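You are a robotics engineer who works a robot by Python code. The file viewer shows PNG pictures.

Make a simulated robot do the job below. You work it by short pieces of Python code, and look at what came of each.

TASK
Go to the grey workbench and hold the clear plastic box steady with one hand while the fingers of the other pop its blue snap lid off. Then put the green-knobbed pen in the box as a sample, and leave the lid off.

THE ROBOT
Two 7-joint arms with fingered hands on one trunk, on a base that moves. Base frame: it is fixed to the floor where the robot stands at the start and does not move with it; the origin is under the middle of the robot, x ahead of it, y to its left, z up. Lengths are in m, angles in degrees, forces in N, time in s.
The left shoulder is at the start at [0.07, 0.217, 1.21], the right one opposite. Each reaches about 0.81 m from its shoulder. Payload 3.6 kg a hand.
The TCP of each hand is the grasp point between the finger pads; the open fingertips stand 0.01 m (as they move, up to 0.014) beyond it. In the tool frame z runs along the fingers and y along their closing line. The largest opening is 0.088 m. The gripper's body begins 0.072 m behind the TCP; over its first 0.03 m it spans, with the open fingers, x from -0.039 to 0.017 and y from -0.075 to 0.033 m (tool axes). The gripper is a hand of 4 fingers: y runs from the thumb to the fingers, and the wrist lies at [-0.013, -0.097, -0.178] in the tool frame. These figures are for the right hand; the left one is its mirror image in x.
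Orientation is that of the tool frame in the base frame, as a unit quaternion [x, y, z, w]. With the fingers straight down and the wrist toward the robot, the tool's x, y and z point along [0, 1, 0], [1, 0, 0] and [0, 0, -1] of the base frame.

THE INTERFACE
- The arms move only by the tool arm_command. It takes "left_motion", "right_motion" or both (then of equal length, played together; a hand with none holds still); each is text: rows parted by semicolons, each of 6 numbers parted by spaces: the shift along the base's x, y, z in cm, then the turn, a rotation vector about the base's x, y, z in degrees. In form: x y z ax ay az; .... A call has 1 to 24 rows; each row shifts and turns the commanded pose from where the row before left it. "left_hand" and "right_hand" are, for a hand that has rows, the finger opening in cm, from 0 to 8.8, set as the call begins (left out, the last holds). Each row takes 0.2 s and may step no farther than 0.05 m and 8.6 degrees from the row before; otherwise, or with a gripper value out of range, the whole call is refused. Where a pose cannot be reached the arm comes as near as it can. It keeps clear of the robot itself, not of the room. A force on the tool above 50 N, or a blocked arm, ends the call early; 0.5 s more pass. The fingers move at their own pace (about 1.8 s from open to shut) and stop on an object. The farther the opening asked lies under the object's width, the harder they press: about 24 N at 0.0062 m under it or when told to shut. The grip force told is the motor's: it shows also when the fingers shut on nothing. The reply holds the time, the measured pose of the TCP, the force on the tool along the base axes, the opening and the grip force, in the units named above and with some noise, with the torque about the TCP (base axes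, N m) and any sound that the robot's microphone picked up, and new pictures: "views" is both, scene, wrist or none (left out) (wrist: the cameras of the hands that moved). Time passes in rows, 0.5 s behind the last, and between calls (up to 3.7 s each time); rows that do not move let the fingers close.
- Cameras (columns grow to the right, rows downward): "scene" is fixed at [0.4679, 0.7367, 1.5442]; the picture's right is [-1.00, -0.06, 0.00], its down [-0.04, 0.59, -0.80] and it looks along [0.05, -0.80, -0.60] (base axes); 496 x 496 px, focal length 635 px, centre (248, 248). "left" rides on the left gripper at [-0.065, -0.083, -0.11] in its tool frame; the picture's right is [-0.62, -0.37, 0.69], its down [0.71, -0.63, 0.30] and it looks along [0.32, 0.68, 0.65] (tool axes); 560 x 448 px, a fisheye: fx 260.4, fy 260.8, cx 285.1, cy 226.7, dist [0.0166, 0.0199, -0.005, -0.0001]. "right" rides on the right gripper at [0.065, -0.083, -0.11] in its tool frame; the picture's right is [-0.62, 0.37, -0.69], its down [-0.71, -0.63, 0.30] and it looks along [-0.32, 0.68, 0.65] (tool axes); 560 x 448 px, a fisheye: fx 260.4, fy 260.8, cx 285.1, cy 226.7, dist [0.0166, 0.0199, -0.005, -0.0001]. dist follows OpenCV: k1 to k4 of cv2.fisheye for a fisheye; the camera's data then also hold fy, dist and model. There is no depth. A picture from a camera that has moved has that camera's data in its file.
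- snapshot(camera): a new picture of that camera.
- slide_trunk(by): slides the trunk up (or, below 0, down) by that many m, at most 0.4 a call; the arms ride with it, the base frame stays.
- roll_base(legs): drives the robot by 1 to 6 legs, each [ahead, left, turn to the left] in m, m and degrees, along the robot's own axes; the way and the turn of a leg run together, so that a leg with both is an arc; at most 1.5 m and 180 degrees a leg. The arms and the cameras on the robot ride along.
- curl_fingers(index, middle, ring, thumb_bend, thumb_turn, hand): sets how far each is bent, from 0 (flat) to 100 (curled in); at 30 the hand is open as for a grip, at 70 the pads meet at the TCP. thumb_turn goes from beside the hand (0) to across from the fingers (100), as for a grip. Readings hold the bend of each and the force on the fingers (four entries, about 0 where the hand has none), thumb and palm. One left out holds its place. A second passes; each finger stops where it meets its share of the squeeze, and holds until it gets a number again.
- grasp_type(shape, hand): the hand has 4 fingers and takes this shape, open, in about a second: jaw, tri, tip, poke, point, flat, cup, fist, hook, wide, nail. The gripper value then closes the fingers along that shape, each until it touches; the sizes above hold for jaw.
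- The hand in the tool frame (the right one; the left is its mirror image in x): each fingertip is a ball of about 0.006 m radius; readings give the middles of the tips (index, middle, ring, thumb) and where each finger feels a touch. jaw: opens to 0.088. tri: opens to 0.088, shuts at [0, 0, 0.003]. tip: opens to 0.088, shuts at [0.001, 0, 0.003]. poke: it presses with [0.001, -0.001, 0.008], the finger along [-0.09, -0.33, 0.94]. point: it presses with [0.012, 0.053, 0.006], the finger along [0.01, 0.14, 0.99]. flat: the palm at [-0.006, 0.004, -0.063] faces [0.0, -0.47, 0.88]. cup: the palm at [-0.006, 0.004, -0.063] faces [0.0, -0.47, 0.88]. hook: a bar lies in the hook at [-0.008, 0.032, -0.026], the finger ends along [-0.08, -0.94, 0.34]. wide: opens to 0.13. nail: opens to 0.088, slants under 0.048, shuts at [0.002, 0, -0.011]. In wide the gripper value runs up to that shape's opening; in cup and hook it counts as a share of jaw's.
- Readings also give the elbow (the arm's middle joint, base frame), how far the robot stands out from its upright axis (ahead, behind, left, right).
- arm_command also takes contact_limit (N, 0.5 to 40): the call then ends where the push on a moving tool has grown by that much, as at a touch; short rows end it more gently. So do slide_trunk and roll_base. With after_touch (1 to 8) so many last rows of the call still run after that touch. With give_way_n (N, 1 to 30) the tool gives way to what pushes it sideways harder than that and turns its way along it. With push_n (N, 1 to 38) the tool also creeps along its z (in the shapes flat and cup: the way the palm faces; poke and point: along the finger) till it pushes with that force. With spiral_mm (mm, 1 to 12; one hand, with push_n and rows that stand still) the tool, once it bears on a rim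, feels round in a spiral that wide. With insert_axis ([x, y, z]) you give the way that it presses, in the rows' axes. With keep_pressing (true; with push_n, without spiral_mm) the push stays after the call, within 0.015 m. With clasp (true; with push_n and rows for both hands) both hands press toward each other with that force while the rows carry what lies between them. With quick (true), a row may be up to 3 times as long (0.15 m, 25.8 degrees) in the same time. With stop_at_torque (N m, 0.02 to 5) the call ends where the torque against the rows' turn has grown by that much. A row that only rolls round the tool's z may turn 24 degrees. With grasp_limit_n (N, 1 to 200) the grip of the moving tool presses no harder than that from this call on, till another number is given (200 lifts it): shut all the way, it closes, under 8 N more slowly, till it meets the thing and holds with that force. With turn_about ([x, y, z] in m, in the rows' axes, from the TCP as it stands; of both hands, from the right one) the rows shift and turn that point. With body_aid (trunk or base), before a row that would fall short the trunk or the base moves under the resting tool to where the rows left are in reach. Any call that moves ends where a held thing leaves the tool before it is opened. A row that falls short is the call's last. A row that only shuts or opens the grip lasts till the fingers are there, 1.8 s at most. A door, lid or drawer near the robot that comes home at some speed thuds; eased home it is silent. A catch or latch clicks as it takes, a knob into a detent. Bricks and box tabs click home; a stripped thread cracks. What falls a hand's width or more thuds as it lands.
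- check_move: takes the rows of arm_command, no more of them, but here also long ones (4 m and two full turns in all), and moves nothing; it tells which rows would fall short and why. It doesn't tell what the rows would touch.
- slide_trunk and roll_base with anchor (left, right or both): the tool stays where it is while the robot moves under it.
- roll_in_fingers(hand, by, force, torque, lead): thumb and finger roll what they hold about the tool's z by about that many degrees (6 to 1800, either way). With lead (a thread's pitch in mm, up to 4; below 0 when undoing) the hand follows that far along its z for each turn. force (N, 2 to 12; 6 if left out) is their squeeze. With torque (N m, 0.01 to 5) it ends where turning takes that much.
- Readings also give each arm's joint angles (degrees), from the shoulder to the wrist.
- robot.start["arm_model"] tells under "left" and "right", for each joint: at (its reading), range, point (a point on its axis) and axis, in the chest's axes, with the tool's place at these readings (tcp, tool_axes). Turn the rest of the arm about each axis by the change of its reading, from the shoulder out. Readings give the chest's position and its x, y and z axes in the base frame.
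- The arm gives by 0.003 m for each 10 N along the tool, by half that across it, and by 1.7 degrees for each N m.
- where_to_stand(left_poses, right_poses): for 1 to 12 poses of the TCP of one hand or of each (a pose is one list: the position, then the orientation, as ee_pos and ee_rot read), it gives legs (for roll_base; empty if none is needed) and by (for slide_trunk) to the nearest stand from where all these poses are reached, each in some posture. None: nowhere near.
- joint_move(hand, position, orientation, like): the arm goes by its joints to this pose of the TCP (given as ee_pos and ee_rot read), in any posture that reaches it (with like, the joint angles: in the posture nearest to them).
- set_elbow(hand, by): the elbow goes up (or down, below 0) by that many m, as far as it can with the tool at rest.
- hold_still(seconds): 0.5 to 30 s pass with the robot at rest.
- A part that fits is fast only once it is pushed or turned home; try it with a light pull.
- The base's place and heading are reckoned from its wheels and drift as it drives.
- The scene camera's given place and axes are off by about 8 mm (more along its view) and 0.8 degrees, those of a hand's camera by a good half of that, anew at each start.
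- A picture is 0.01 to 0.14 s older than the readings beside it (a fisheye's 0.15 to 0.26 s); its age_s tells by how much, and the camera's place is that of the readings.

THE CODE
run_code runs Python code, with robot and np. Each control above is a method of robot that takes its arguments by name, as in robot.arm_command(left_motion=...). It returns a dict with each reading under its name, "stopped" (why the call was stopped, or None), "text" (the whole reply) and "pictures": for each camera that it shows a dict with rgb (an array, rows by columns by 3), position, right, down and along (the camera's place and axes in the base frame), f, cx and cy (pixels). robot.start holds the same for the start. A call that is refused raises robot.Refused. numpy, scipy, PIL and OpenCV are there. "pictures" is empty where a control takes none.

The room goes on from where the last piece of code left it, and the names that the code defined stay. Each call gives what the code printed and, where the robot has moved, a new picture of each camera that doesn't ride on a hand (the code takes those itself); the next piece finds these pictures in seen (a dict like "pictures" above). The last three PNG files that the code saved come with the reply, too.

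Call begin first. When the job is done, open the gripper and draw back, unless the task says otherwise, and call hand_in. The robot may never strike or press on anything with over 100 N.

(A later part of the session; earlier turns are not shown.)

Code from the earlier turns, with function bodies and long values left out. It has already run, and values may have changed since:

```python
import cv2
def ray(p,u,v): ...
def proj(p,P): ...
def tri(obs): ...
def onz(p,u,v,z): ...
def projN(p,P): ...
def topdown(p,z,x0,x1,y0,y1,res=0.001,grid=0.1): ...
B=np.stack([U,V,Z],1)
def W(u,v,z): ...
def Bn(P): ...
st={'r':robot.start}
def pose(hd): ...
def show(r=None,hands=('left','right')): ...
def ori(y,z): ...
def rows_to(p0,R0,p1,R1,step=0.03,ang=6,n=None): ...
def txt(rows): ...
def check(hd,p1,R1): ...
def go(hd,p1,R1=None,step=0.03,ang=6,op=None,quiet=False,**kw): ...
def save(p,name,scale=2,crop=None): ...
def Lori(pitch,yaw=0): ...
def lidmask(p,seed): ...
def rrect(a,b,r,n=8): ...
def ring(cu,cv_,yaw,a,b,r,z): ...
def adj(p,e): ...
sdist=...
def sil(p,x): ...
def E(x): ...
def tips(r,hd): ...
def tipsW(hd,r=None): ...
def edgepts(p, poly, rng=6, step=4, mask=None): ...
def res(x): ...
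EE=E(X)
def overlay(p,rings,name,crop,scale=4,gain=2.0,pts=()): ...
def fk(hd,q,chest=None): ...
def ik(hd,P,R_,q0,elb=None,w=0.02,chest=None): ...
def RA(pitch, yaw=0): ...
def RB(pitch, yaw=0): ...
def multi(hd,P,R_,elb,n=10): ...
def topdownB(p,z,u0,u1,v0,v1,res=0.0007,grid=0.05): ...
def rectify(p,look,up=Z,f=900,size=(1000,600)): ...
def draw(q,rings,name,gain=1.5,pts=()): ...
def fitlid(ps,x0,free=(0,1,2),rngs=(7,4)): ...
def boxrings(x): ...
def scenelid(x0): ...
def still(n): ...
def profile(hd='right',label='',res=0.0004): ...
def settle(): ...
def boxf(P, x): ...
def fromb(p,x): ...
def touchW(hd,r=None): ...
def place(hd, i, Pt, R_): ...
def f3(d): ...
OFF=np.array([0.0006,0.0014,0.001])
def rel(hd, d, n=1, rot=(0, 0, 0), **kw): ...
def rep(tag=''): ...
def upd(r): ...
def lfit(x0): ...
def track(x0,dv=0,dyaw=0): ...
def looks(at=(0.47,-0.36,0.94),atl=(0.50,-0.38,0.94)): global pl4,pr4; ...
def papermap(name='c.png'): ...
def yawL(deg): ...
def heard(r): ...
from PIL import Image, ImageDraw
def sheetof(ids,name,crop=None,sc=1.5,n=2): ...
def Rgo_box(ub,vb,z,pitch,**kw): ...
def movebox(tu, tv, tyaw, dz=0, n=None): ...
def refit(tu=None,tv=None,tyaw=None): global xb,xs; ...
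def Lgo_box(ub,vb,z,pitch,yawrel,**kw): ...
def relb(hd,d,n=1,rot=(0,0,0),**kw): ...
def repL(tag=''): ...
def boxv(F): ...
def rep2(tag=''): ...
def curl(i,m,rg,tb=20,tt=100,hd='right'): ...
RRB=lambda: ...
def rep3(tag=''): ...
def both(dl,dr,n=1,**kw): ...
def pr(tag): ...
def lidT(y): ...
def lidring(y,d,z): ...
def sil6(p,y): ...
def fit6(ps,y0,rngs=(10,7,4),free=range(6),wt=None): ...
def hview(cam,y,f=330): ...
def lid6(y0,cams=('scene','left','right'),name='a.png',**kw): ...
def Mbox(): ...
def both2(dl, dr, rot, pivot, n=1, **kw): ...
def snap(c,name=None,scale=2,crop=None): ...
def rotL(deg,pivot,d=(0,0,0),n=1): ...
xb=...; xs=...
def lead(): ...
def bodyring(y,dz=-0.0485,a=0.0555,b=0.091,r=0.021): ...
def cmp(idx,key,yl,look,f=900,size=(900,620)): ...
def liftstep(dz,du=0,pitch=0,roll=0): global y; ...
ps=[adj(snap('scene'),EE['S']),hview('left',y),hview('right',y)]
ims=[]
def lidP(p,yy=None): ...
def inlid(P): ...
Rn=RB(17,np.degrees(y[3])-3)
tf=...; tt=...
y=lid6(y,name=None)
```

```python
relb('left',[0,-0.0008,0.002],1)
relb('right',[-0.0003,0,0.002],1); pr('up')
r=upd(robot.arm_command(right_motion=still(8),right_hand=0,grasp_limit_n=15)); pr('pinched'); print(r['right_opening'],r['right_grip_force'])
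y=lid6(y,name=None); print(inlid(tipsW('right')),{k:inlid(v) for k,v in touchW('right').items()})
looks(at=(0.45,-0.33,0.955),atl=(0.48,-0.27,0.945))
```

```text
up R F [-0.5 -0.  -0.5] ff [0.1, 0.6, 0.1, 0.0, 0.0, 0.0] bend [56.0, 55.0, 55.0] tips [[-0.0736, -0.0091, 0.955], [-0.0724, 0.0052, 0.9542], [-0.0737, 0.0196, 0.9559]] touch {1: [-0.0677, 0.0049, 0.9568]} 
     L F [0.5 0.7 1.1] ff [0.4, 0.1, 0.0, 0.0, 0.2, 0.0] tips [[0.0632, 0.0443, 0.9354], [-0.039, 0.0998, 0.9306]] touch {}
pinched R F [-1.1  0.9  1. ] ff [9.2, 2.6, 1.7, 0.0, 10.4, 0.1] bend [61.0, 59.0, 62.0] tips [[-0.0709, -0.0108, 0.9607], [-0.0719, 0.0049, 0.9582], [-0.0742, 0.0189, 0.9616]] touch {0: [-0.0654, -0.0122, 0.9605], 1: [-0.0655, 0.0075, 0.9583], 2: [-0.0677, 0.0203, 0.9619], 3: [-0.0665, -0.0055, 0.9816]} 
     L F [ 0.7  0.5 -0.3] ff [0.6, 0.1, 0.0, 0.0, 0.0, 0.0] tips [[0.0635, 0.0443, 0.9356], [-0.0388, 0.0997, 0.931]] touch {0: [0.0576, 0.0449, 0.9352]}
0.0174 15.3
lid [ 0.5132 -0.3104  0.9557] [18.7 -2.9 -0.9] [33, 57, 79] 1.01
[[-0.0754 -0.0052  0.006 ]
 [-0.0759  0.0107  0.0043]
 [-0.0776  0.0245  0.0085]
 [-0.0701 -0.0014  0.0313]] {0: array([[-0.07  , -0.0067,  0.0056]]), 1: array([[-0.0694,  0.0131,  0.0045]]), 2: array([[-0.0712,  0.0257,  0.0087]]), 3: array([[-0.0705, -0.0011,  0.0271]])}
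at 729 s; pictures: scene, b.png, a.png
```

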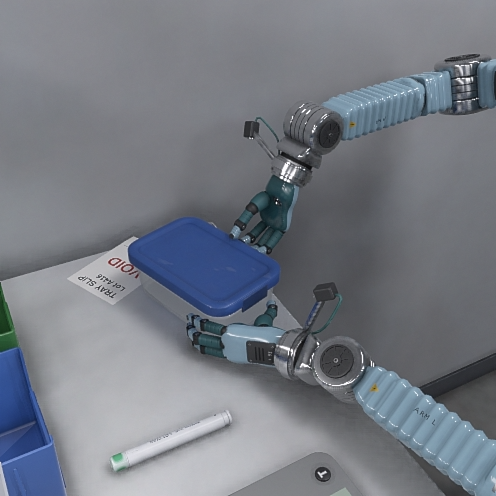

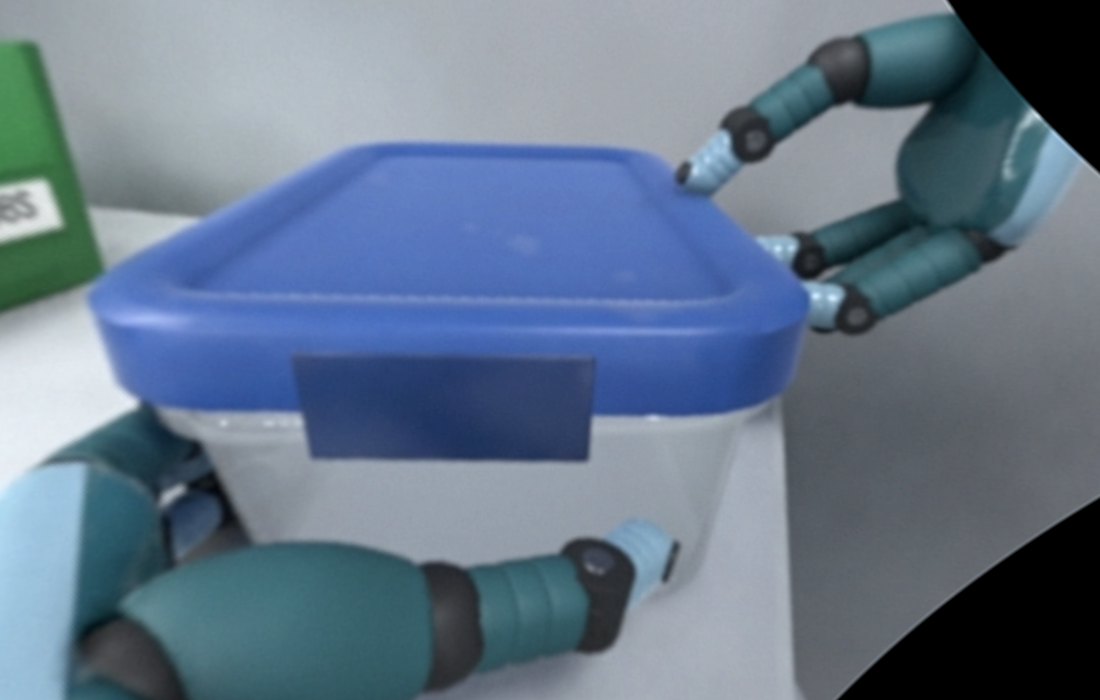

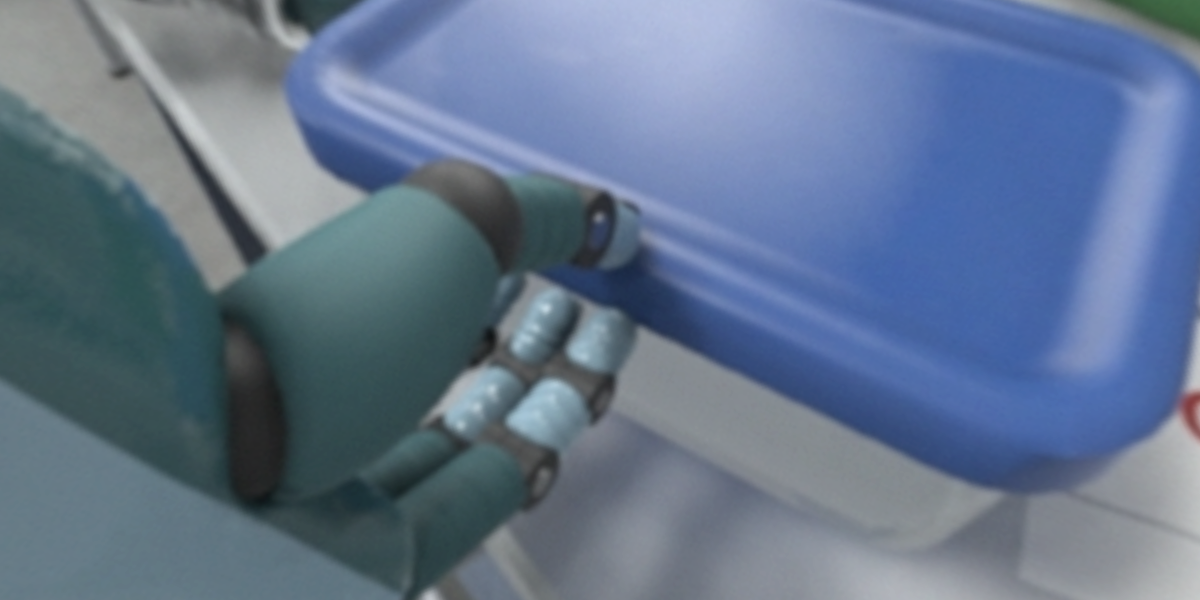

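```python
r=upd(robot.arm_command(right_motion=still(3),grasp_limit_n=4)); pr('4N')
r=upd(robot.arm_command(right_motion=still(4),right_hand=3.6,grasp_limit_n=200)); pr('open')
def lidbest(cands,cams=('scene','left','right'),name='a.png'):
    ps=[adj(snap('scene'),EE['S']) if c=='scene' else hview(c,np.array(cands[0])) for c in cams]; out=[]
    for g in cands:
        yy=fit6(ps,g,rngs=(16,12,8,5,4)); cs=[edgepts(p,sil6(p,yy),rng=4,step=4) for p in ps]
        d=np.concatenate([sdist(sil6(p,yy),c) for p,c in zip(ps,cs) if len(c)]); out.append((np.sum(np.abs(d)<1.2),yy))
    yy=max(out,key=lambda t:t[0])[1]
    ims=[]
    for p in ps:
        im=np.ascontiguousarray(p['rgb'].astype(np.uint8)).copy()
        cv2.polylines(im,[np.round(sil6(p,yy)*16).astype(np.int32)],True,(255,255,0),1,cv2.LINE_AA,4)
        if im.shape[0]==496: im=cv2.resize(im[170:410,80:400],(800,600),interpolation=cv2.INTER_CUBIC)
        ims.append(cv2.resize(im,(640,480),interpolation=cv2.INTER_AREA))
    if name: Image.fromarray(np.hstack(ims)).save(name)
    print('best',yy[:3].round(4),np.degrees(yy[3:]).round(1)); return yy
y=lidbest([[0.512,-0.310,z0,np.radians(18),0,np.radians(tv)] for z0,tv in [(0.954,6),(0.961,0),(0.949,0)]],name='c.png')
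print(inlid(tipsW('right')))
looks(at=(0.45,-0.33,0.955),atl=(0.48,-0.27,0.945))
```

```text
4N R F [-1.5 -0.3  0.4] ff [1.9, 1.9, 0.1, 0.0, 1.9, 0.0] bend [65.0, 59.0, 63.0] tips [[-0.0708, -0.0087, 0.9657], [-0.0723, 0.0059, 0.9588], [-0.0726, 0.0202, 0.9639]] touch {0: [-0.0648, -0.0106, 0.965], 1: [-0.0653, 0.0097, 0.9592], 3: [-0.0655, -0.0035, 0.98]} 
     L F [ 1.6  0.6 -0.8] ff [1.2, 0.0, 0.0, 0.1, 0.0, 0.1] tips [[0.0632, 0.0459, 0.9355], [-0.0392, 0.1, 0.93]] touch {0: [0.0581, 0.045, 0.9351]}
open R F [0.4 0.3 0.7] ff [0.0, 0.1, 0.0, 0.0, 0.0, 0.0] bend [54.0, 54.0, 54.0] tips [[-0.0732, -0.0083, 0.9536], [-0.0722, 0.0052, 0.9526], [-0.0738, 0.0192, 0.9543]] touch {} 
     L F [ 0.5  0.5 -0.3] ff [0.1, 0.0, 0.0, 0.0, 0.0, 0.0] tips [[0.0613, 0.0453, 0.9351], [-0.0395, 0.0999, 0.93]] touch {}
lid [ 0.5119 -0.3111  0.9536] [20.2  0.2  4.9] [42, 85, 162] 0.63
lid [ 0.5119 -0.311   0.9536] [20.2  0.2  4.9] [41, 85, 162] 0.63
lid [ 0.5119 -0.311   0.9536] [20.2  0.2  4.9] [44, 83, 164] 0.72
best [ 0.5119 -0.311   0.9536] [20.2  0.2  4.9]
[[-0.0762 -0.0002 -0.0064]
 [-0.0743  0.0132 -0.0074]
 [-0.0751  0.0272 -0.0058]
 [-0.0667  0.003   0.0417]]
at 732 s; pictures: scene, c.png, b.png, a.png
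```

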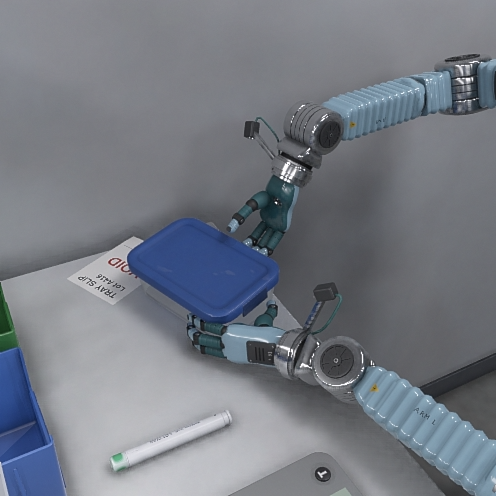

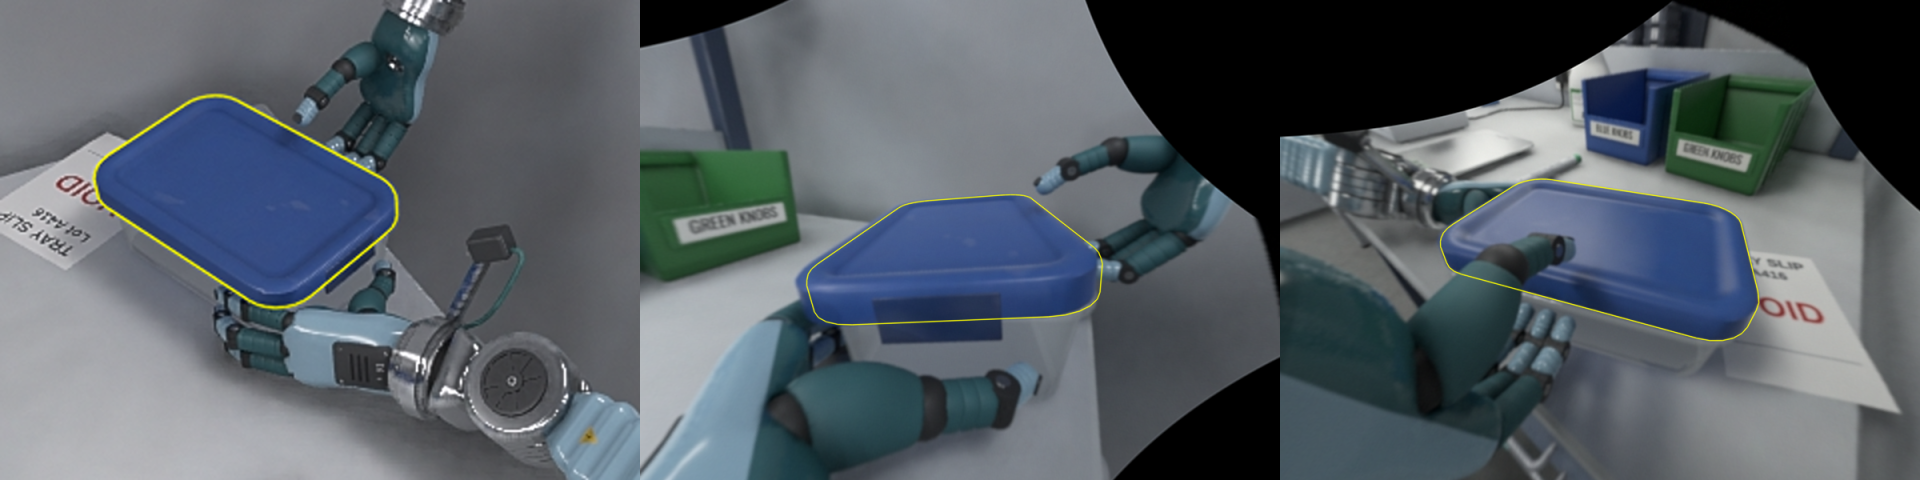

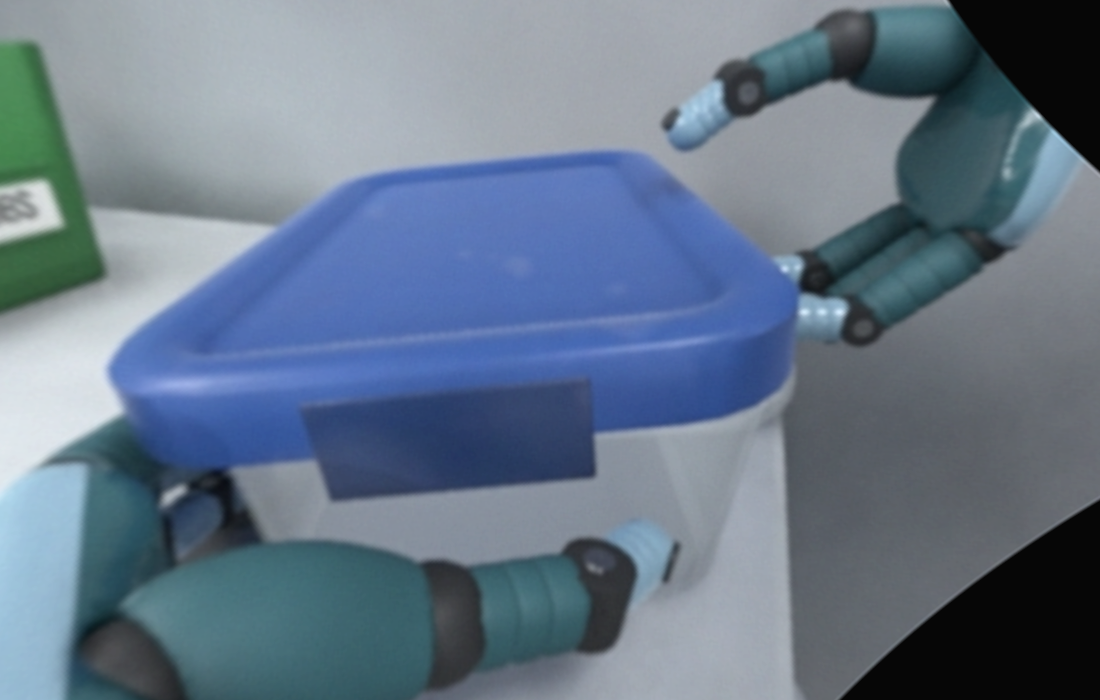

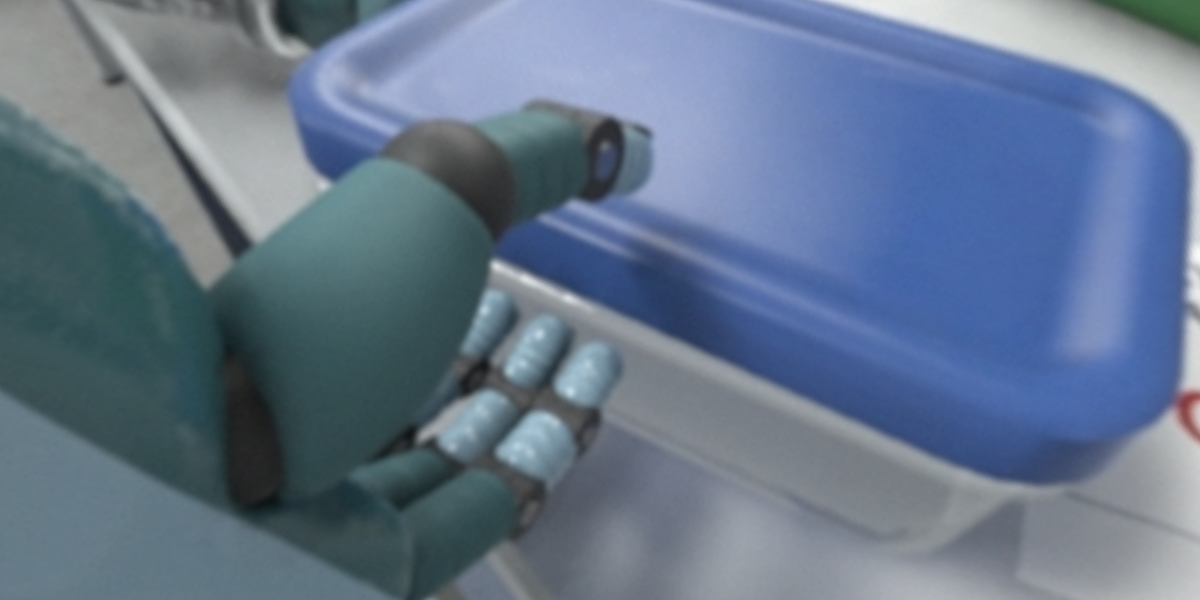

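```python
xb[:3]=[0.5085,-0.3105,np.radians(19.5)]; xs[:3]=xb[:3]-OFF; repL('now')
relb('right',[-0.004,0,0],1)
relb('left',[0.007,0.006,0],2); repL('out')
for k in range(4):
    relb('left',[0,0,0.004],1); repL(k)
y=lidbest([y,y+np.array([0,0,0.004,0,0.04,-0.03]),y+np.array([0,0,0.005,0,0,-0.08])],name='c.png')
print(inlid(tipsW('left')))
looks(at=(0.45,-0.29,0.955),atl=(0.50,-0.25,0.945))
```

```text
now L F [ 0.3  0.6 -0.3] ff [0.1, 0.0, 0.0, 0.0, 0.0, 0.0] open 0.1032 tips [[0.0635, 0.0444, 0.9351], [0.0661, 0.0459, 0.9197], [0.0693, 0.0512, 0.9079], [-0.0345, 0.1037, 0.93]] touch {} | R F [0.3 0.4 0.7]
out L F [ 0.2 -0.  -0.1] ff [0.0, 0.0, 0.1, 0.0, 0.1, 0.1] open 0.1033 tips [[0.0709, 0.0504, 0.9356], [0.0735, 0.0518, 0.9201], [0.0766, 0.0572, 0.9084], [-0.0272, 0.1096, 0.9303]] touch {} | R F [-0.5 -0.2  0.5]
0 L F [0.4 0.  0.4] ff [0.0, 0.0, 0.0, 0.1, 0.1, 0.1] open 0.1033 tips [[0.0706, 0.0505, 0.938], [0.0732, 0.0519, 0.9226], [0.0763, 0.0573, 0.9108], [-0.0276, 0.1096, 0.9329]] touch {} | R F [-0.3 -0.4 -0.1]
1 L F [ 0.1 -0.8 -0.7] ff [0.0, 0.1, 0.1, 0.1, 0.0, 0.1] open 0.1033 tips [[0.0725, 0.0515, 0.9429], [0.0751, 0.0529, 0.9275], [0.0782, 0.0583, 0.9157], [-0.0257, 0.1106, 0.9378]] touch {} | R F [0.5 0.9 0.2]
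2 L F [-0.5 -0.5 -2. ] ff [0.1, 0.1, 0.1, 0.1, 0.1, 0.0] open 0.1032 tips [[0.0717, 0.0504, 0.947], [0.0742, 0.0518, 0.9316], [0.0774, 0.0571, 0.9198], [-0.0265, 0.1096, 0.9419]] touch {} | R F [ 0.2 -0.6  0.3]
3 L F [-0.1 -0.6 -0.5] ff [0.2, 0.0, 0.1, 0.0, 0.0, 0.0] open 0.1032 tips [[0.0719, 0.0513, 0.9507], [0.0745, 0.0528, 0.9352], [0.0777, 0.0582, 0.9235], [-0.0262, 0.1106, 0.9454]] touch {} | R F [-0.3  1.2 -0.2]
lid [ 0.5115 -0.3112  0.9549] [20.6 -0.2  4.4] [39, 88, 158] 0.6
lid [ 0.5115 -0.3112  0.9549] [20.6 -0.2  4.4] [39, 88, 157] 0.62
lid [ 0.5115 -0.3112  0.9549] [20.7 -0.2  4.4] [39, 88, 158] 0.59
best [ 0.5115 -0.3112  0.9549] [20.6 -0.2  4.4]
[[ 0.0704  0.0517  0.0014]
 [ 0.0742  0.0531 -0.0138]
 [ 0.0784  0.0585 -0.0253]
 [-0.0258  0.1128 -0.011 ]]
at 735 s; pictures: scene, c.png, b.png, a.png
```

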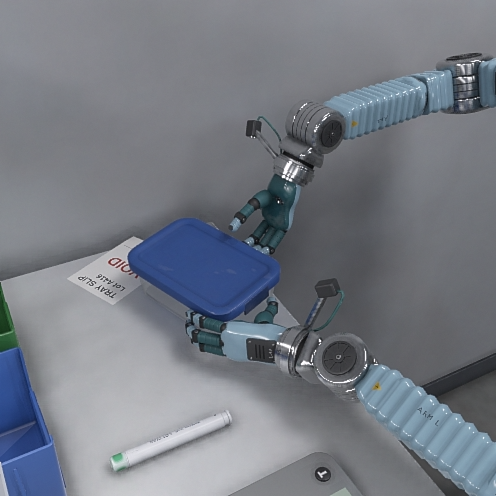

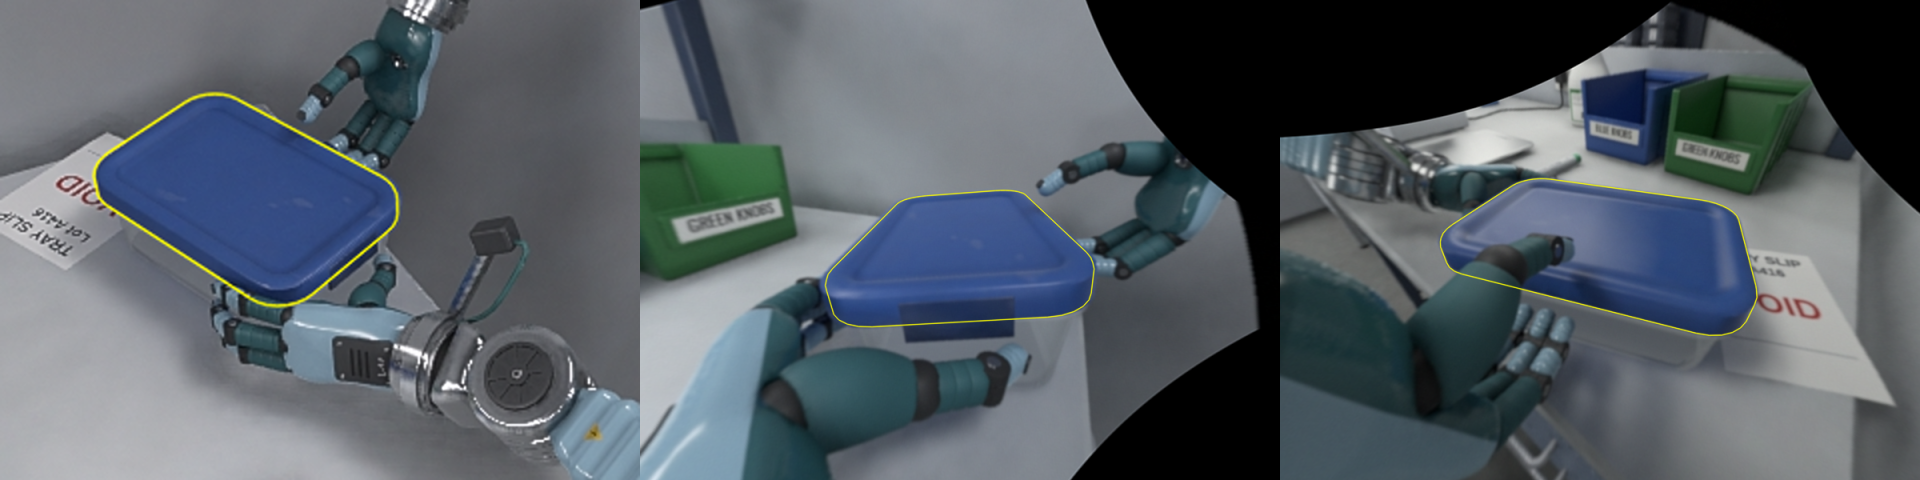

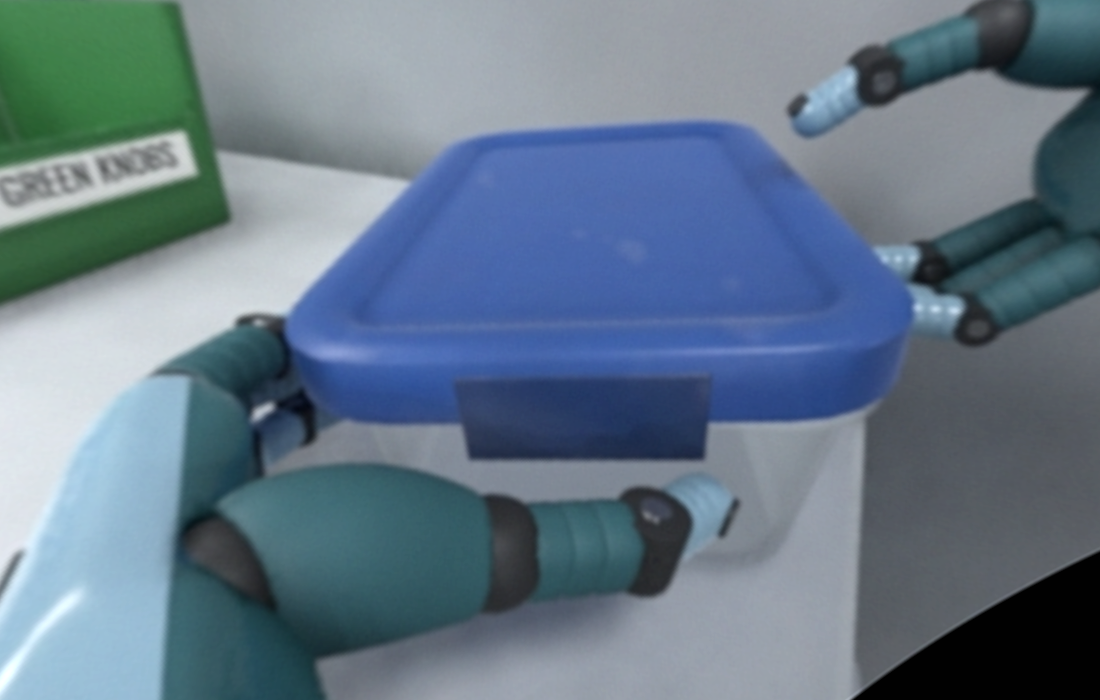

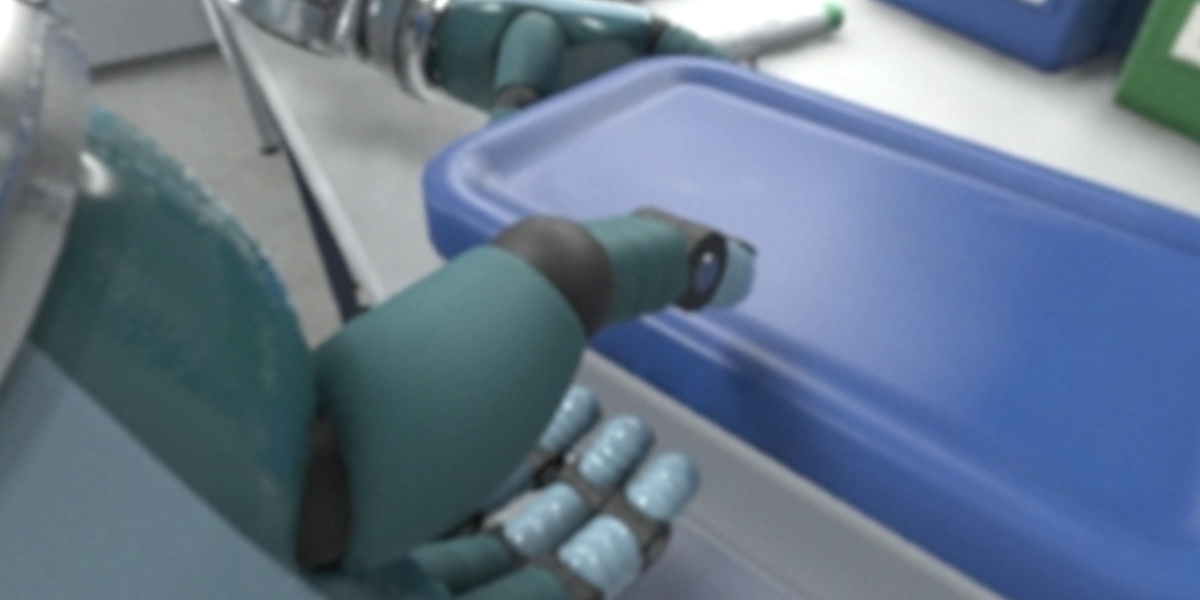

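```python
relb('left',[0,0,-0.005],1); relb('left',[-0.004,-0.004,0],2); repL('in')
for k in range(5):
    relb('left',[0,0,0.004],1); repL(k)
y=lidbest([y+np.array([0,0,0.006,0,0.04,-0.05]),y+np.array([0,0,0.007,0,0,-0.1]),y+np.array([0,0,0.008,0,0.08,-0.05])],name='c.png')
print(inlid(tipsW('left')))
looks(at=(0.45,-0.29,0.955),atl=(0.50,-0.25,0.955))
```

```text
in L F [0.4 1.3 0.5] ff [0.1, 0.1, 0.1, 0.0, 0.2, 0.0] open 0.1033 tips [[0.0672, 0.0479, 0.945], [0.0698, 0.0494, 0.9295], [0.0729, 0.0548, 0.9178], [-0.0311, 0.1067, 0.9399]] touch {} | R F [-0.3  0.1  1.3]
0 L F [-0.5  0.3  0.2] ff [0.1, 0.0, 0.0, 0.0, 0.2, 0.1] open 0.1033 tips [[0.0672, 0.0462, 0.9498], [0.0698, 0.0477, 0.9344], [0.0729, 0.0531, 0.9226], [-0.0309, 0.1054, 0.9449]] touch {} | R F [0.1 0.3 0.3]
1 L F [-0.3  0.2  0.3] ff [0.4, 0.1, 0.0, 0.1, 0.1, 0.1] open 0.1033 tips [[0.0666, 0.0471, 0.9535], [0.0693, 0.0486, 0.9381], [0.0724, 0.0539, 0.9263], [-0.0315, 0.1062, 0.948]] touch {} | R F [-0.5  0.5 -0.4]
2 L F [ 0.1 -0.2 -0.4] ff [0.1, 0.0, 0.0, 0.0, 0.4, 0.0] open 0.1054 tips [[0.0678, 0.0467, 0.9576], [0.0704, 0.0477, 0.9425], [0.0735, 0.0531, 0.9308], [-0.0304, 0.1055, 0.9525]] touch {3: [-0.0289, 0.1044, 0.9569]} | R F [ 0.3 -0.7  0.2]
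3 L F [ 0.4 -0.3 -1.1] ff [0.2, 0.1, 0.1, 0.1, 0.3, 0.0] open 0.103 tips [[0.0667, 0.0442, 0.9609], [0.0689, 0.0462, 0.9465], [0.0721, 0.0515, 0.9348], [-0.0329, 0.1043, 0.9568]] touch {3: [-0.0317, 0.1002, 0.9588]} | R F [ 0.1 -0.6  0.2]
4 L F [-0.4  0.5 -1.1] ff [0.3, 0.0, 0.0, 0.1, 0.3, 0.0] open 0.1027 tips [[0.0674, 0.0472, 0.9641], [0.0697, 0.0491, 0.9498], [0.0728, 0.0545, 0.938], [-0.0306, 0.1071, 0.9596]] touch {} | R F [-0.6  0.2 -0.3]
lid [ 0.5088 -0.3157  0.959 ] [21.7  6.3 -0.1] [37, 51, 184] 0.67
lid [ 0.5087 -0.3157  0.9591] [21.7  6.2 -0.1] [36, 57, 184] 0.7
lid [ 0.5087 -0.3158  0.959 ] [21.7  6.3 -0.1] [36, 54, 183] 0.69
best [ 0.5088 -0.3157  0.959 ] [21.7  6.3 -0.1]
[[ 0.0708  0.0498 -0.0004]
 [ 0.0732  0.0501 -0.0149]
 [ 0.0765  0.054  -0.0271]
 [-0.0249  0.1125 -0.0117]]
at 740 s; pictures: scene, c.png, b.png, a.png
```

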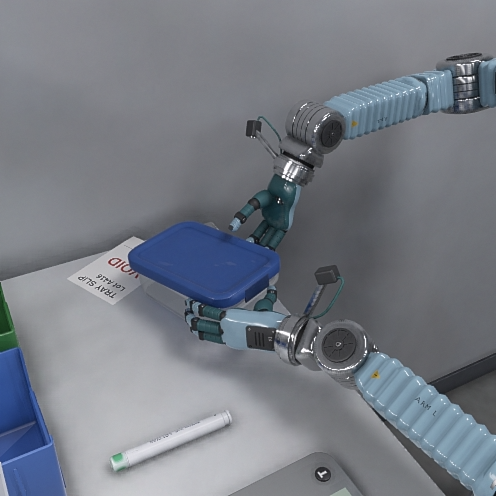

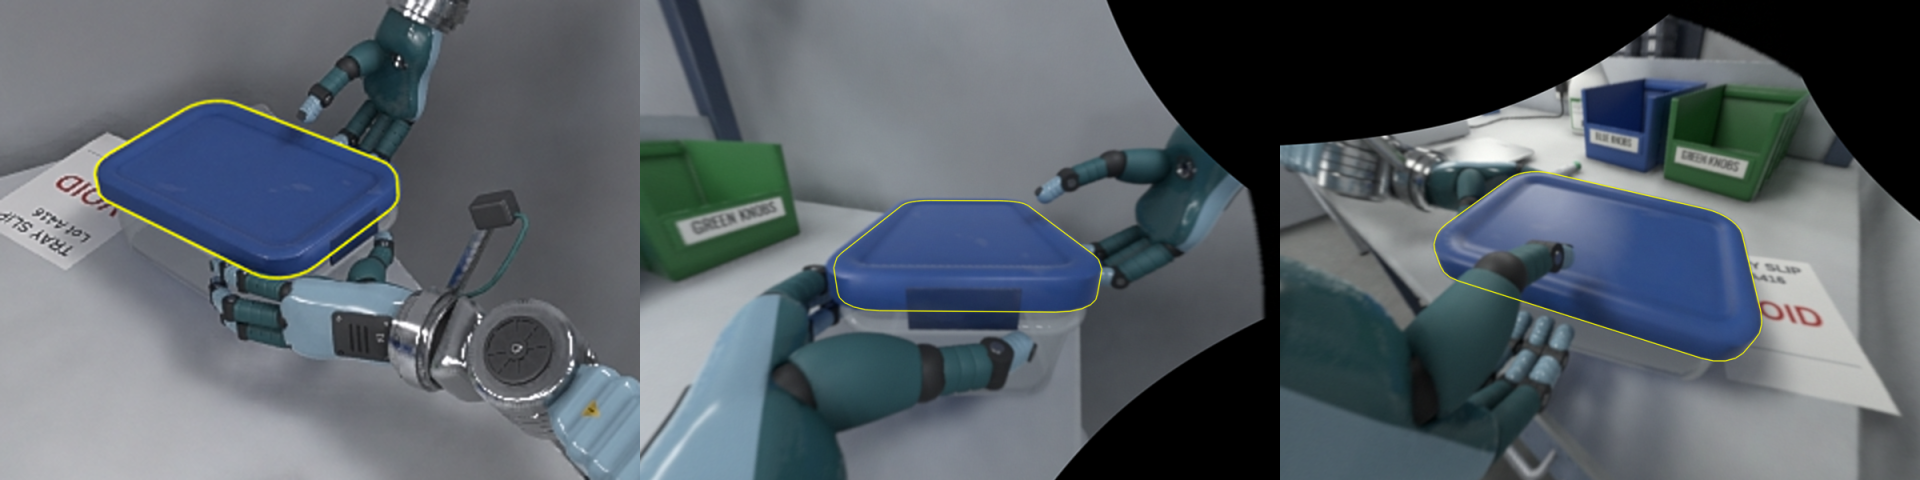

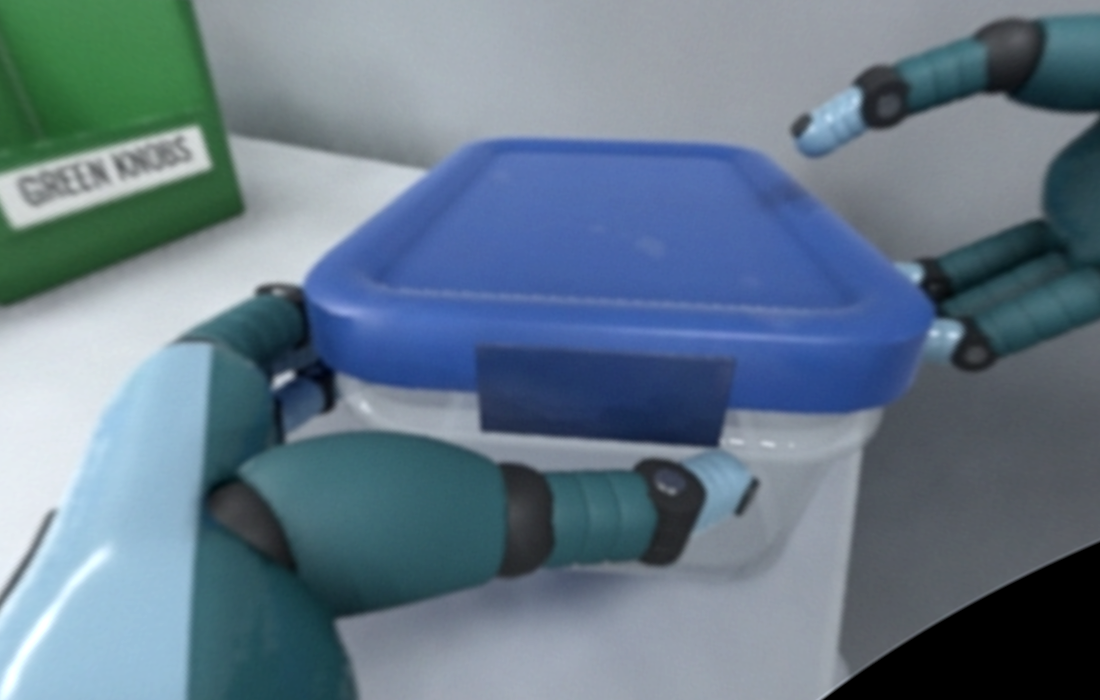

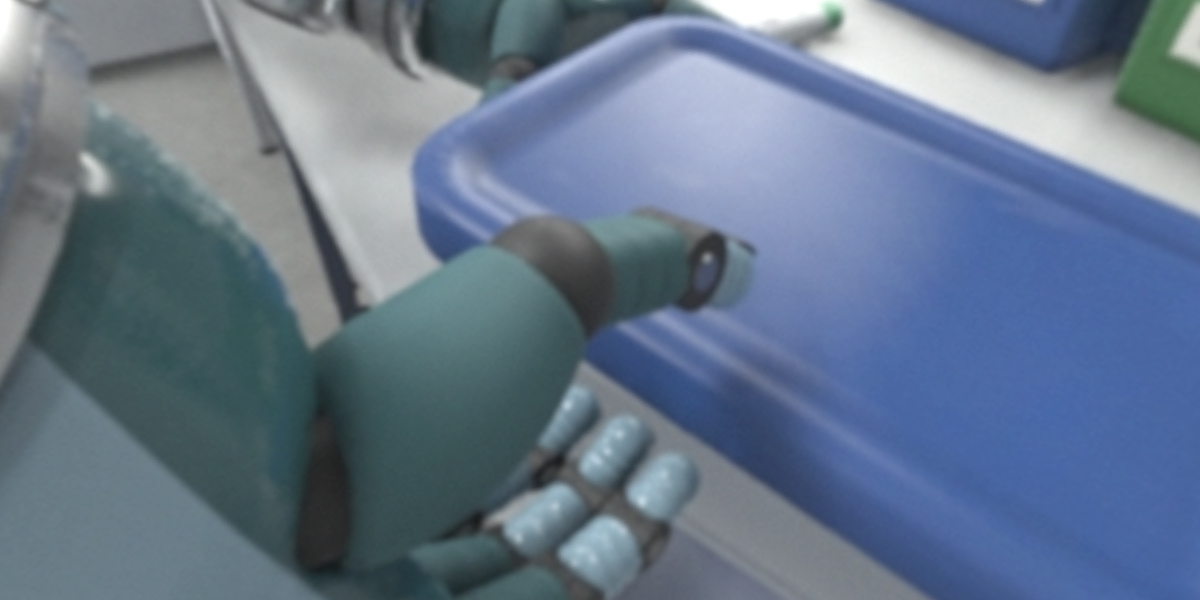

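```python
relb('right',[-0.008,0,0.008],2)
for k in range(3):
    relb('left',[-0.0003,-0.0008,0.007],3); repL(k)
    g=y+np.array([0,0,0.0035,0,0.034,0]); y=lid6(g,name=None,rngs=(14,10,6,4)); print(inlid(tipsW('left'))[[0,3]])
    if abs(y[4]-g[4])>0.04: break
y=lidbest([y],name='c.png')
looks(at=(0.45,-0.29,0.965),atl=(0.50,-0.25,0.965))
```

```text
0 L F [ 0.4 -0.3 -0.1] ff [0.1, 0.0, 0.0, 0.0, 0.1, 0.1] open 0.1036 tips [[0.0673, 0.0452, 0.9708], [0.0696, 0.0471, 0.9564], [0.0727, 0.0525, 0.9447], [-0.0307, 0.1053, 0.9662]] touch {} | R F [-0.5  0.2 -0.1]
lid [ 0.5084 -0.3171  0.9627] [21.5  8.2 -1.3] [41, 78, 167] 0.67
[[ 0.0715  0.0494 -0.0005]
 [-0.0244  0.1118 -0.012 ]]
1 L F [ 0.3  0.7 -0.4] ff [0.2, 0.0, 0.0, 0.0, 0.1, 0.0] open 0.1036 tips [[0.0665, 0.0457, 0.9795], [0.0688, 0.0477, 0.9652], [0.0719, 0.053, 0.9534], [-0.0315, 0.1057, 0.9748]] touch {} | R F [-0.3 -0.2  0.3]
lid [ 0.5079 -0.3174  0.9666] [21.8  9.8 -2.5] [39, 58, 178] 0.67
[[ 0.0717  0.0504  0.0012]
 [-0.0242  0.1129 -0.0103]]
2 L F [-0.1 -0.1 -0.4] ff [0.0, 0.0, 0.0, 0.0, 0.1, 0.0] open 0.1036 tips [[0.0657, 0.0446, 0.9859], [0.068, 0.0466, 0.9715], [0.0711, 0.052, 0.9598], [-0.0323, 0.1047, 0.9813]] touch {} | R F [-0.   0.7  0.1]
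lid [ 0.5076 -0.319   0.9709] [22.  12.  -3.9] [23, 71, 185] 0.6
[[ 0.0721  0.0508 -0.0005]
 [-0.0237  0.1134 -0.0119]]
lid [ 0.5076 -0.3191  0.9709] [22.  12.  -3.9] [23, 73, 169] 0.6
best [ 0.5076 -0.3191  0.9709] [22.  12.  -3.9]
at 743 s; pictures: scene, c.png, b.png, a.png
```

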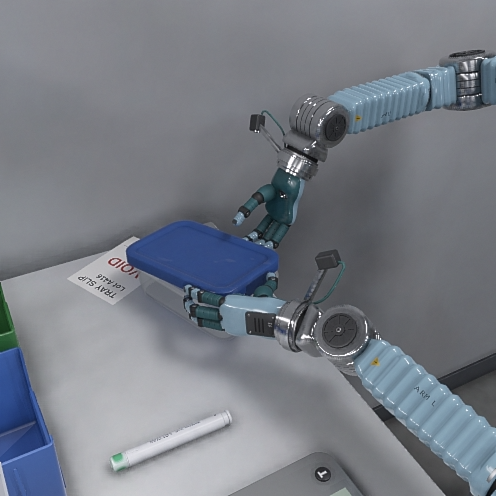

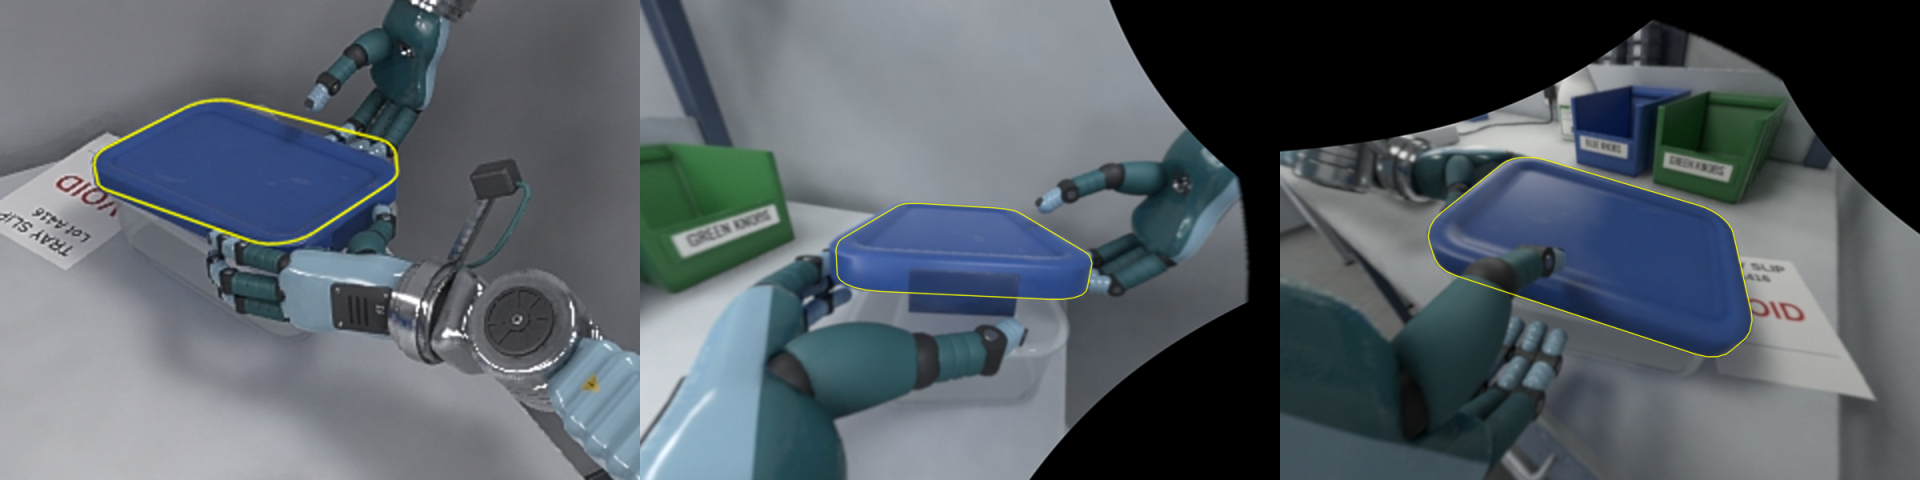

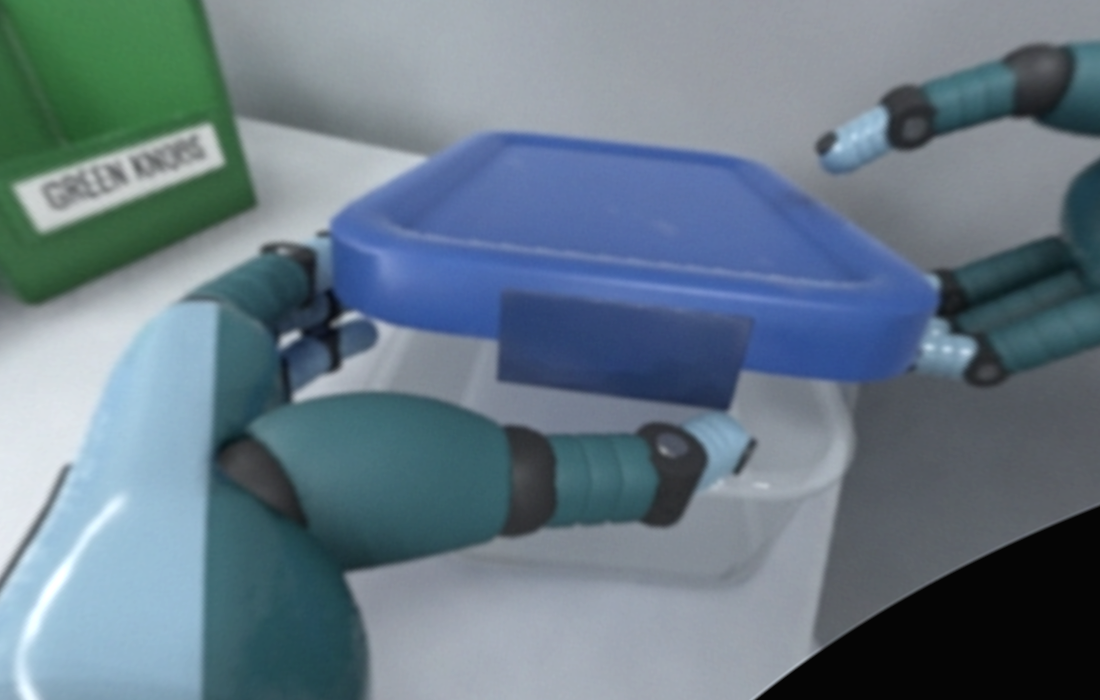

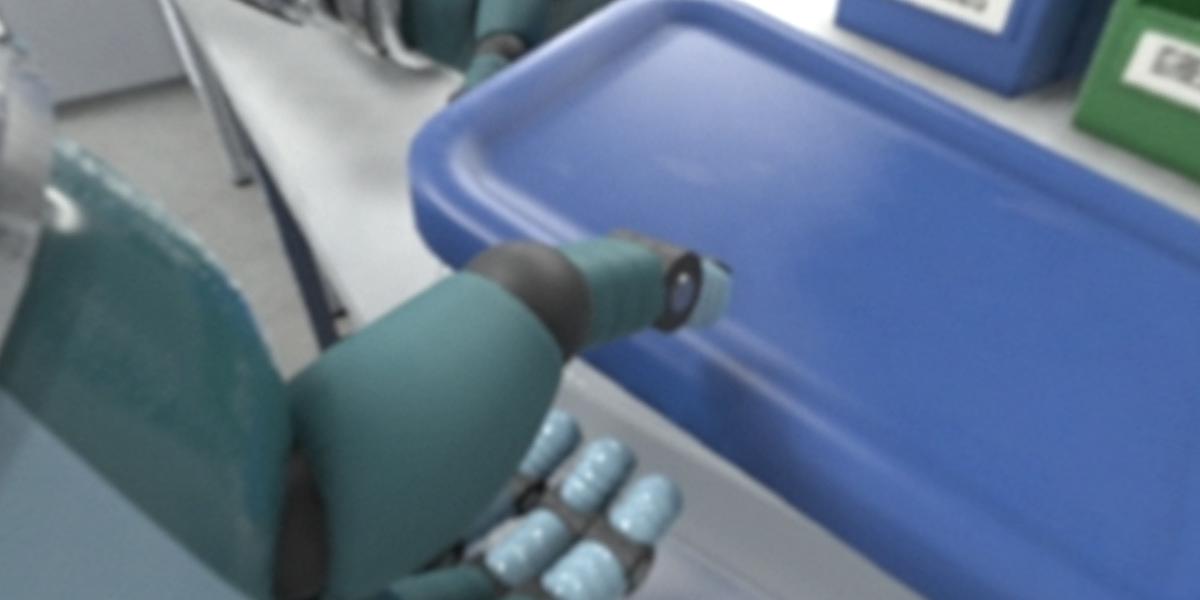

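```python
r=upd(robot.hold_still(seconds=0.5))
cands=[np.array([0.507,-0.316,z0,np.radians(21.5),np.radians(tu),np.radians(tv)]) for z0,tu,tv in [(0.967,10,-5),(0.969,11,-7),(0.966,9.5,-3),(0.971,12,-4)]]
y=lidbest(cands,name='c.png'); print(inlid(tipsW('left'))[[0,3]])
for vv in (0,0.02,0.04,0.06): print(vv,lidP([-0.07,vv,0]).round(4))
p=snap('scene','a.png',4,(100,190,350,390))
```

```text
lid [ 0.5079 -0.323   0.9594] [23.5  5.6 -4.6] [36, 56, 159] 0.57
lid [ 0.5079 -0.323   0.9594] [23.5  5.6 -4.6] [36, 56, 159] 0.54
lid [ 0.5079 -0.323   0.9594] [23.5  5.6 -4.6] [36, 57, 159] 0.57
lid [ 0.5079 -0.323   0.9594] [23.5  5.6 -4.6] [36, 56, 158] 0.56
best [ 0.5079 -0.323   0.9594] [23.5  5.6 -4.6]
[[ 0.0759  0.0532  0.015 ]
 [-0.0179  0.1196  0.0113]]
0 [ 0.4438 -0.3506  0.9538]
0.02 [ 0.4358 -0.3323  0.9557]
0.04 [ 0.4278 -0.3141  0.9577]
0.06 [ 0.4197 -0.2959  0.9597]
at 744 s; pictures: scene, c.png, a.png
```

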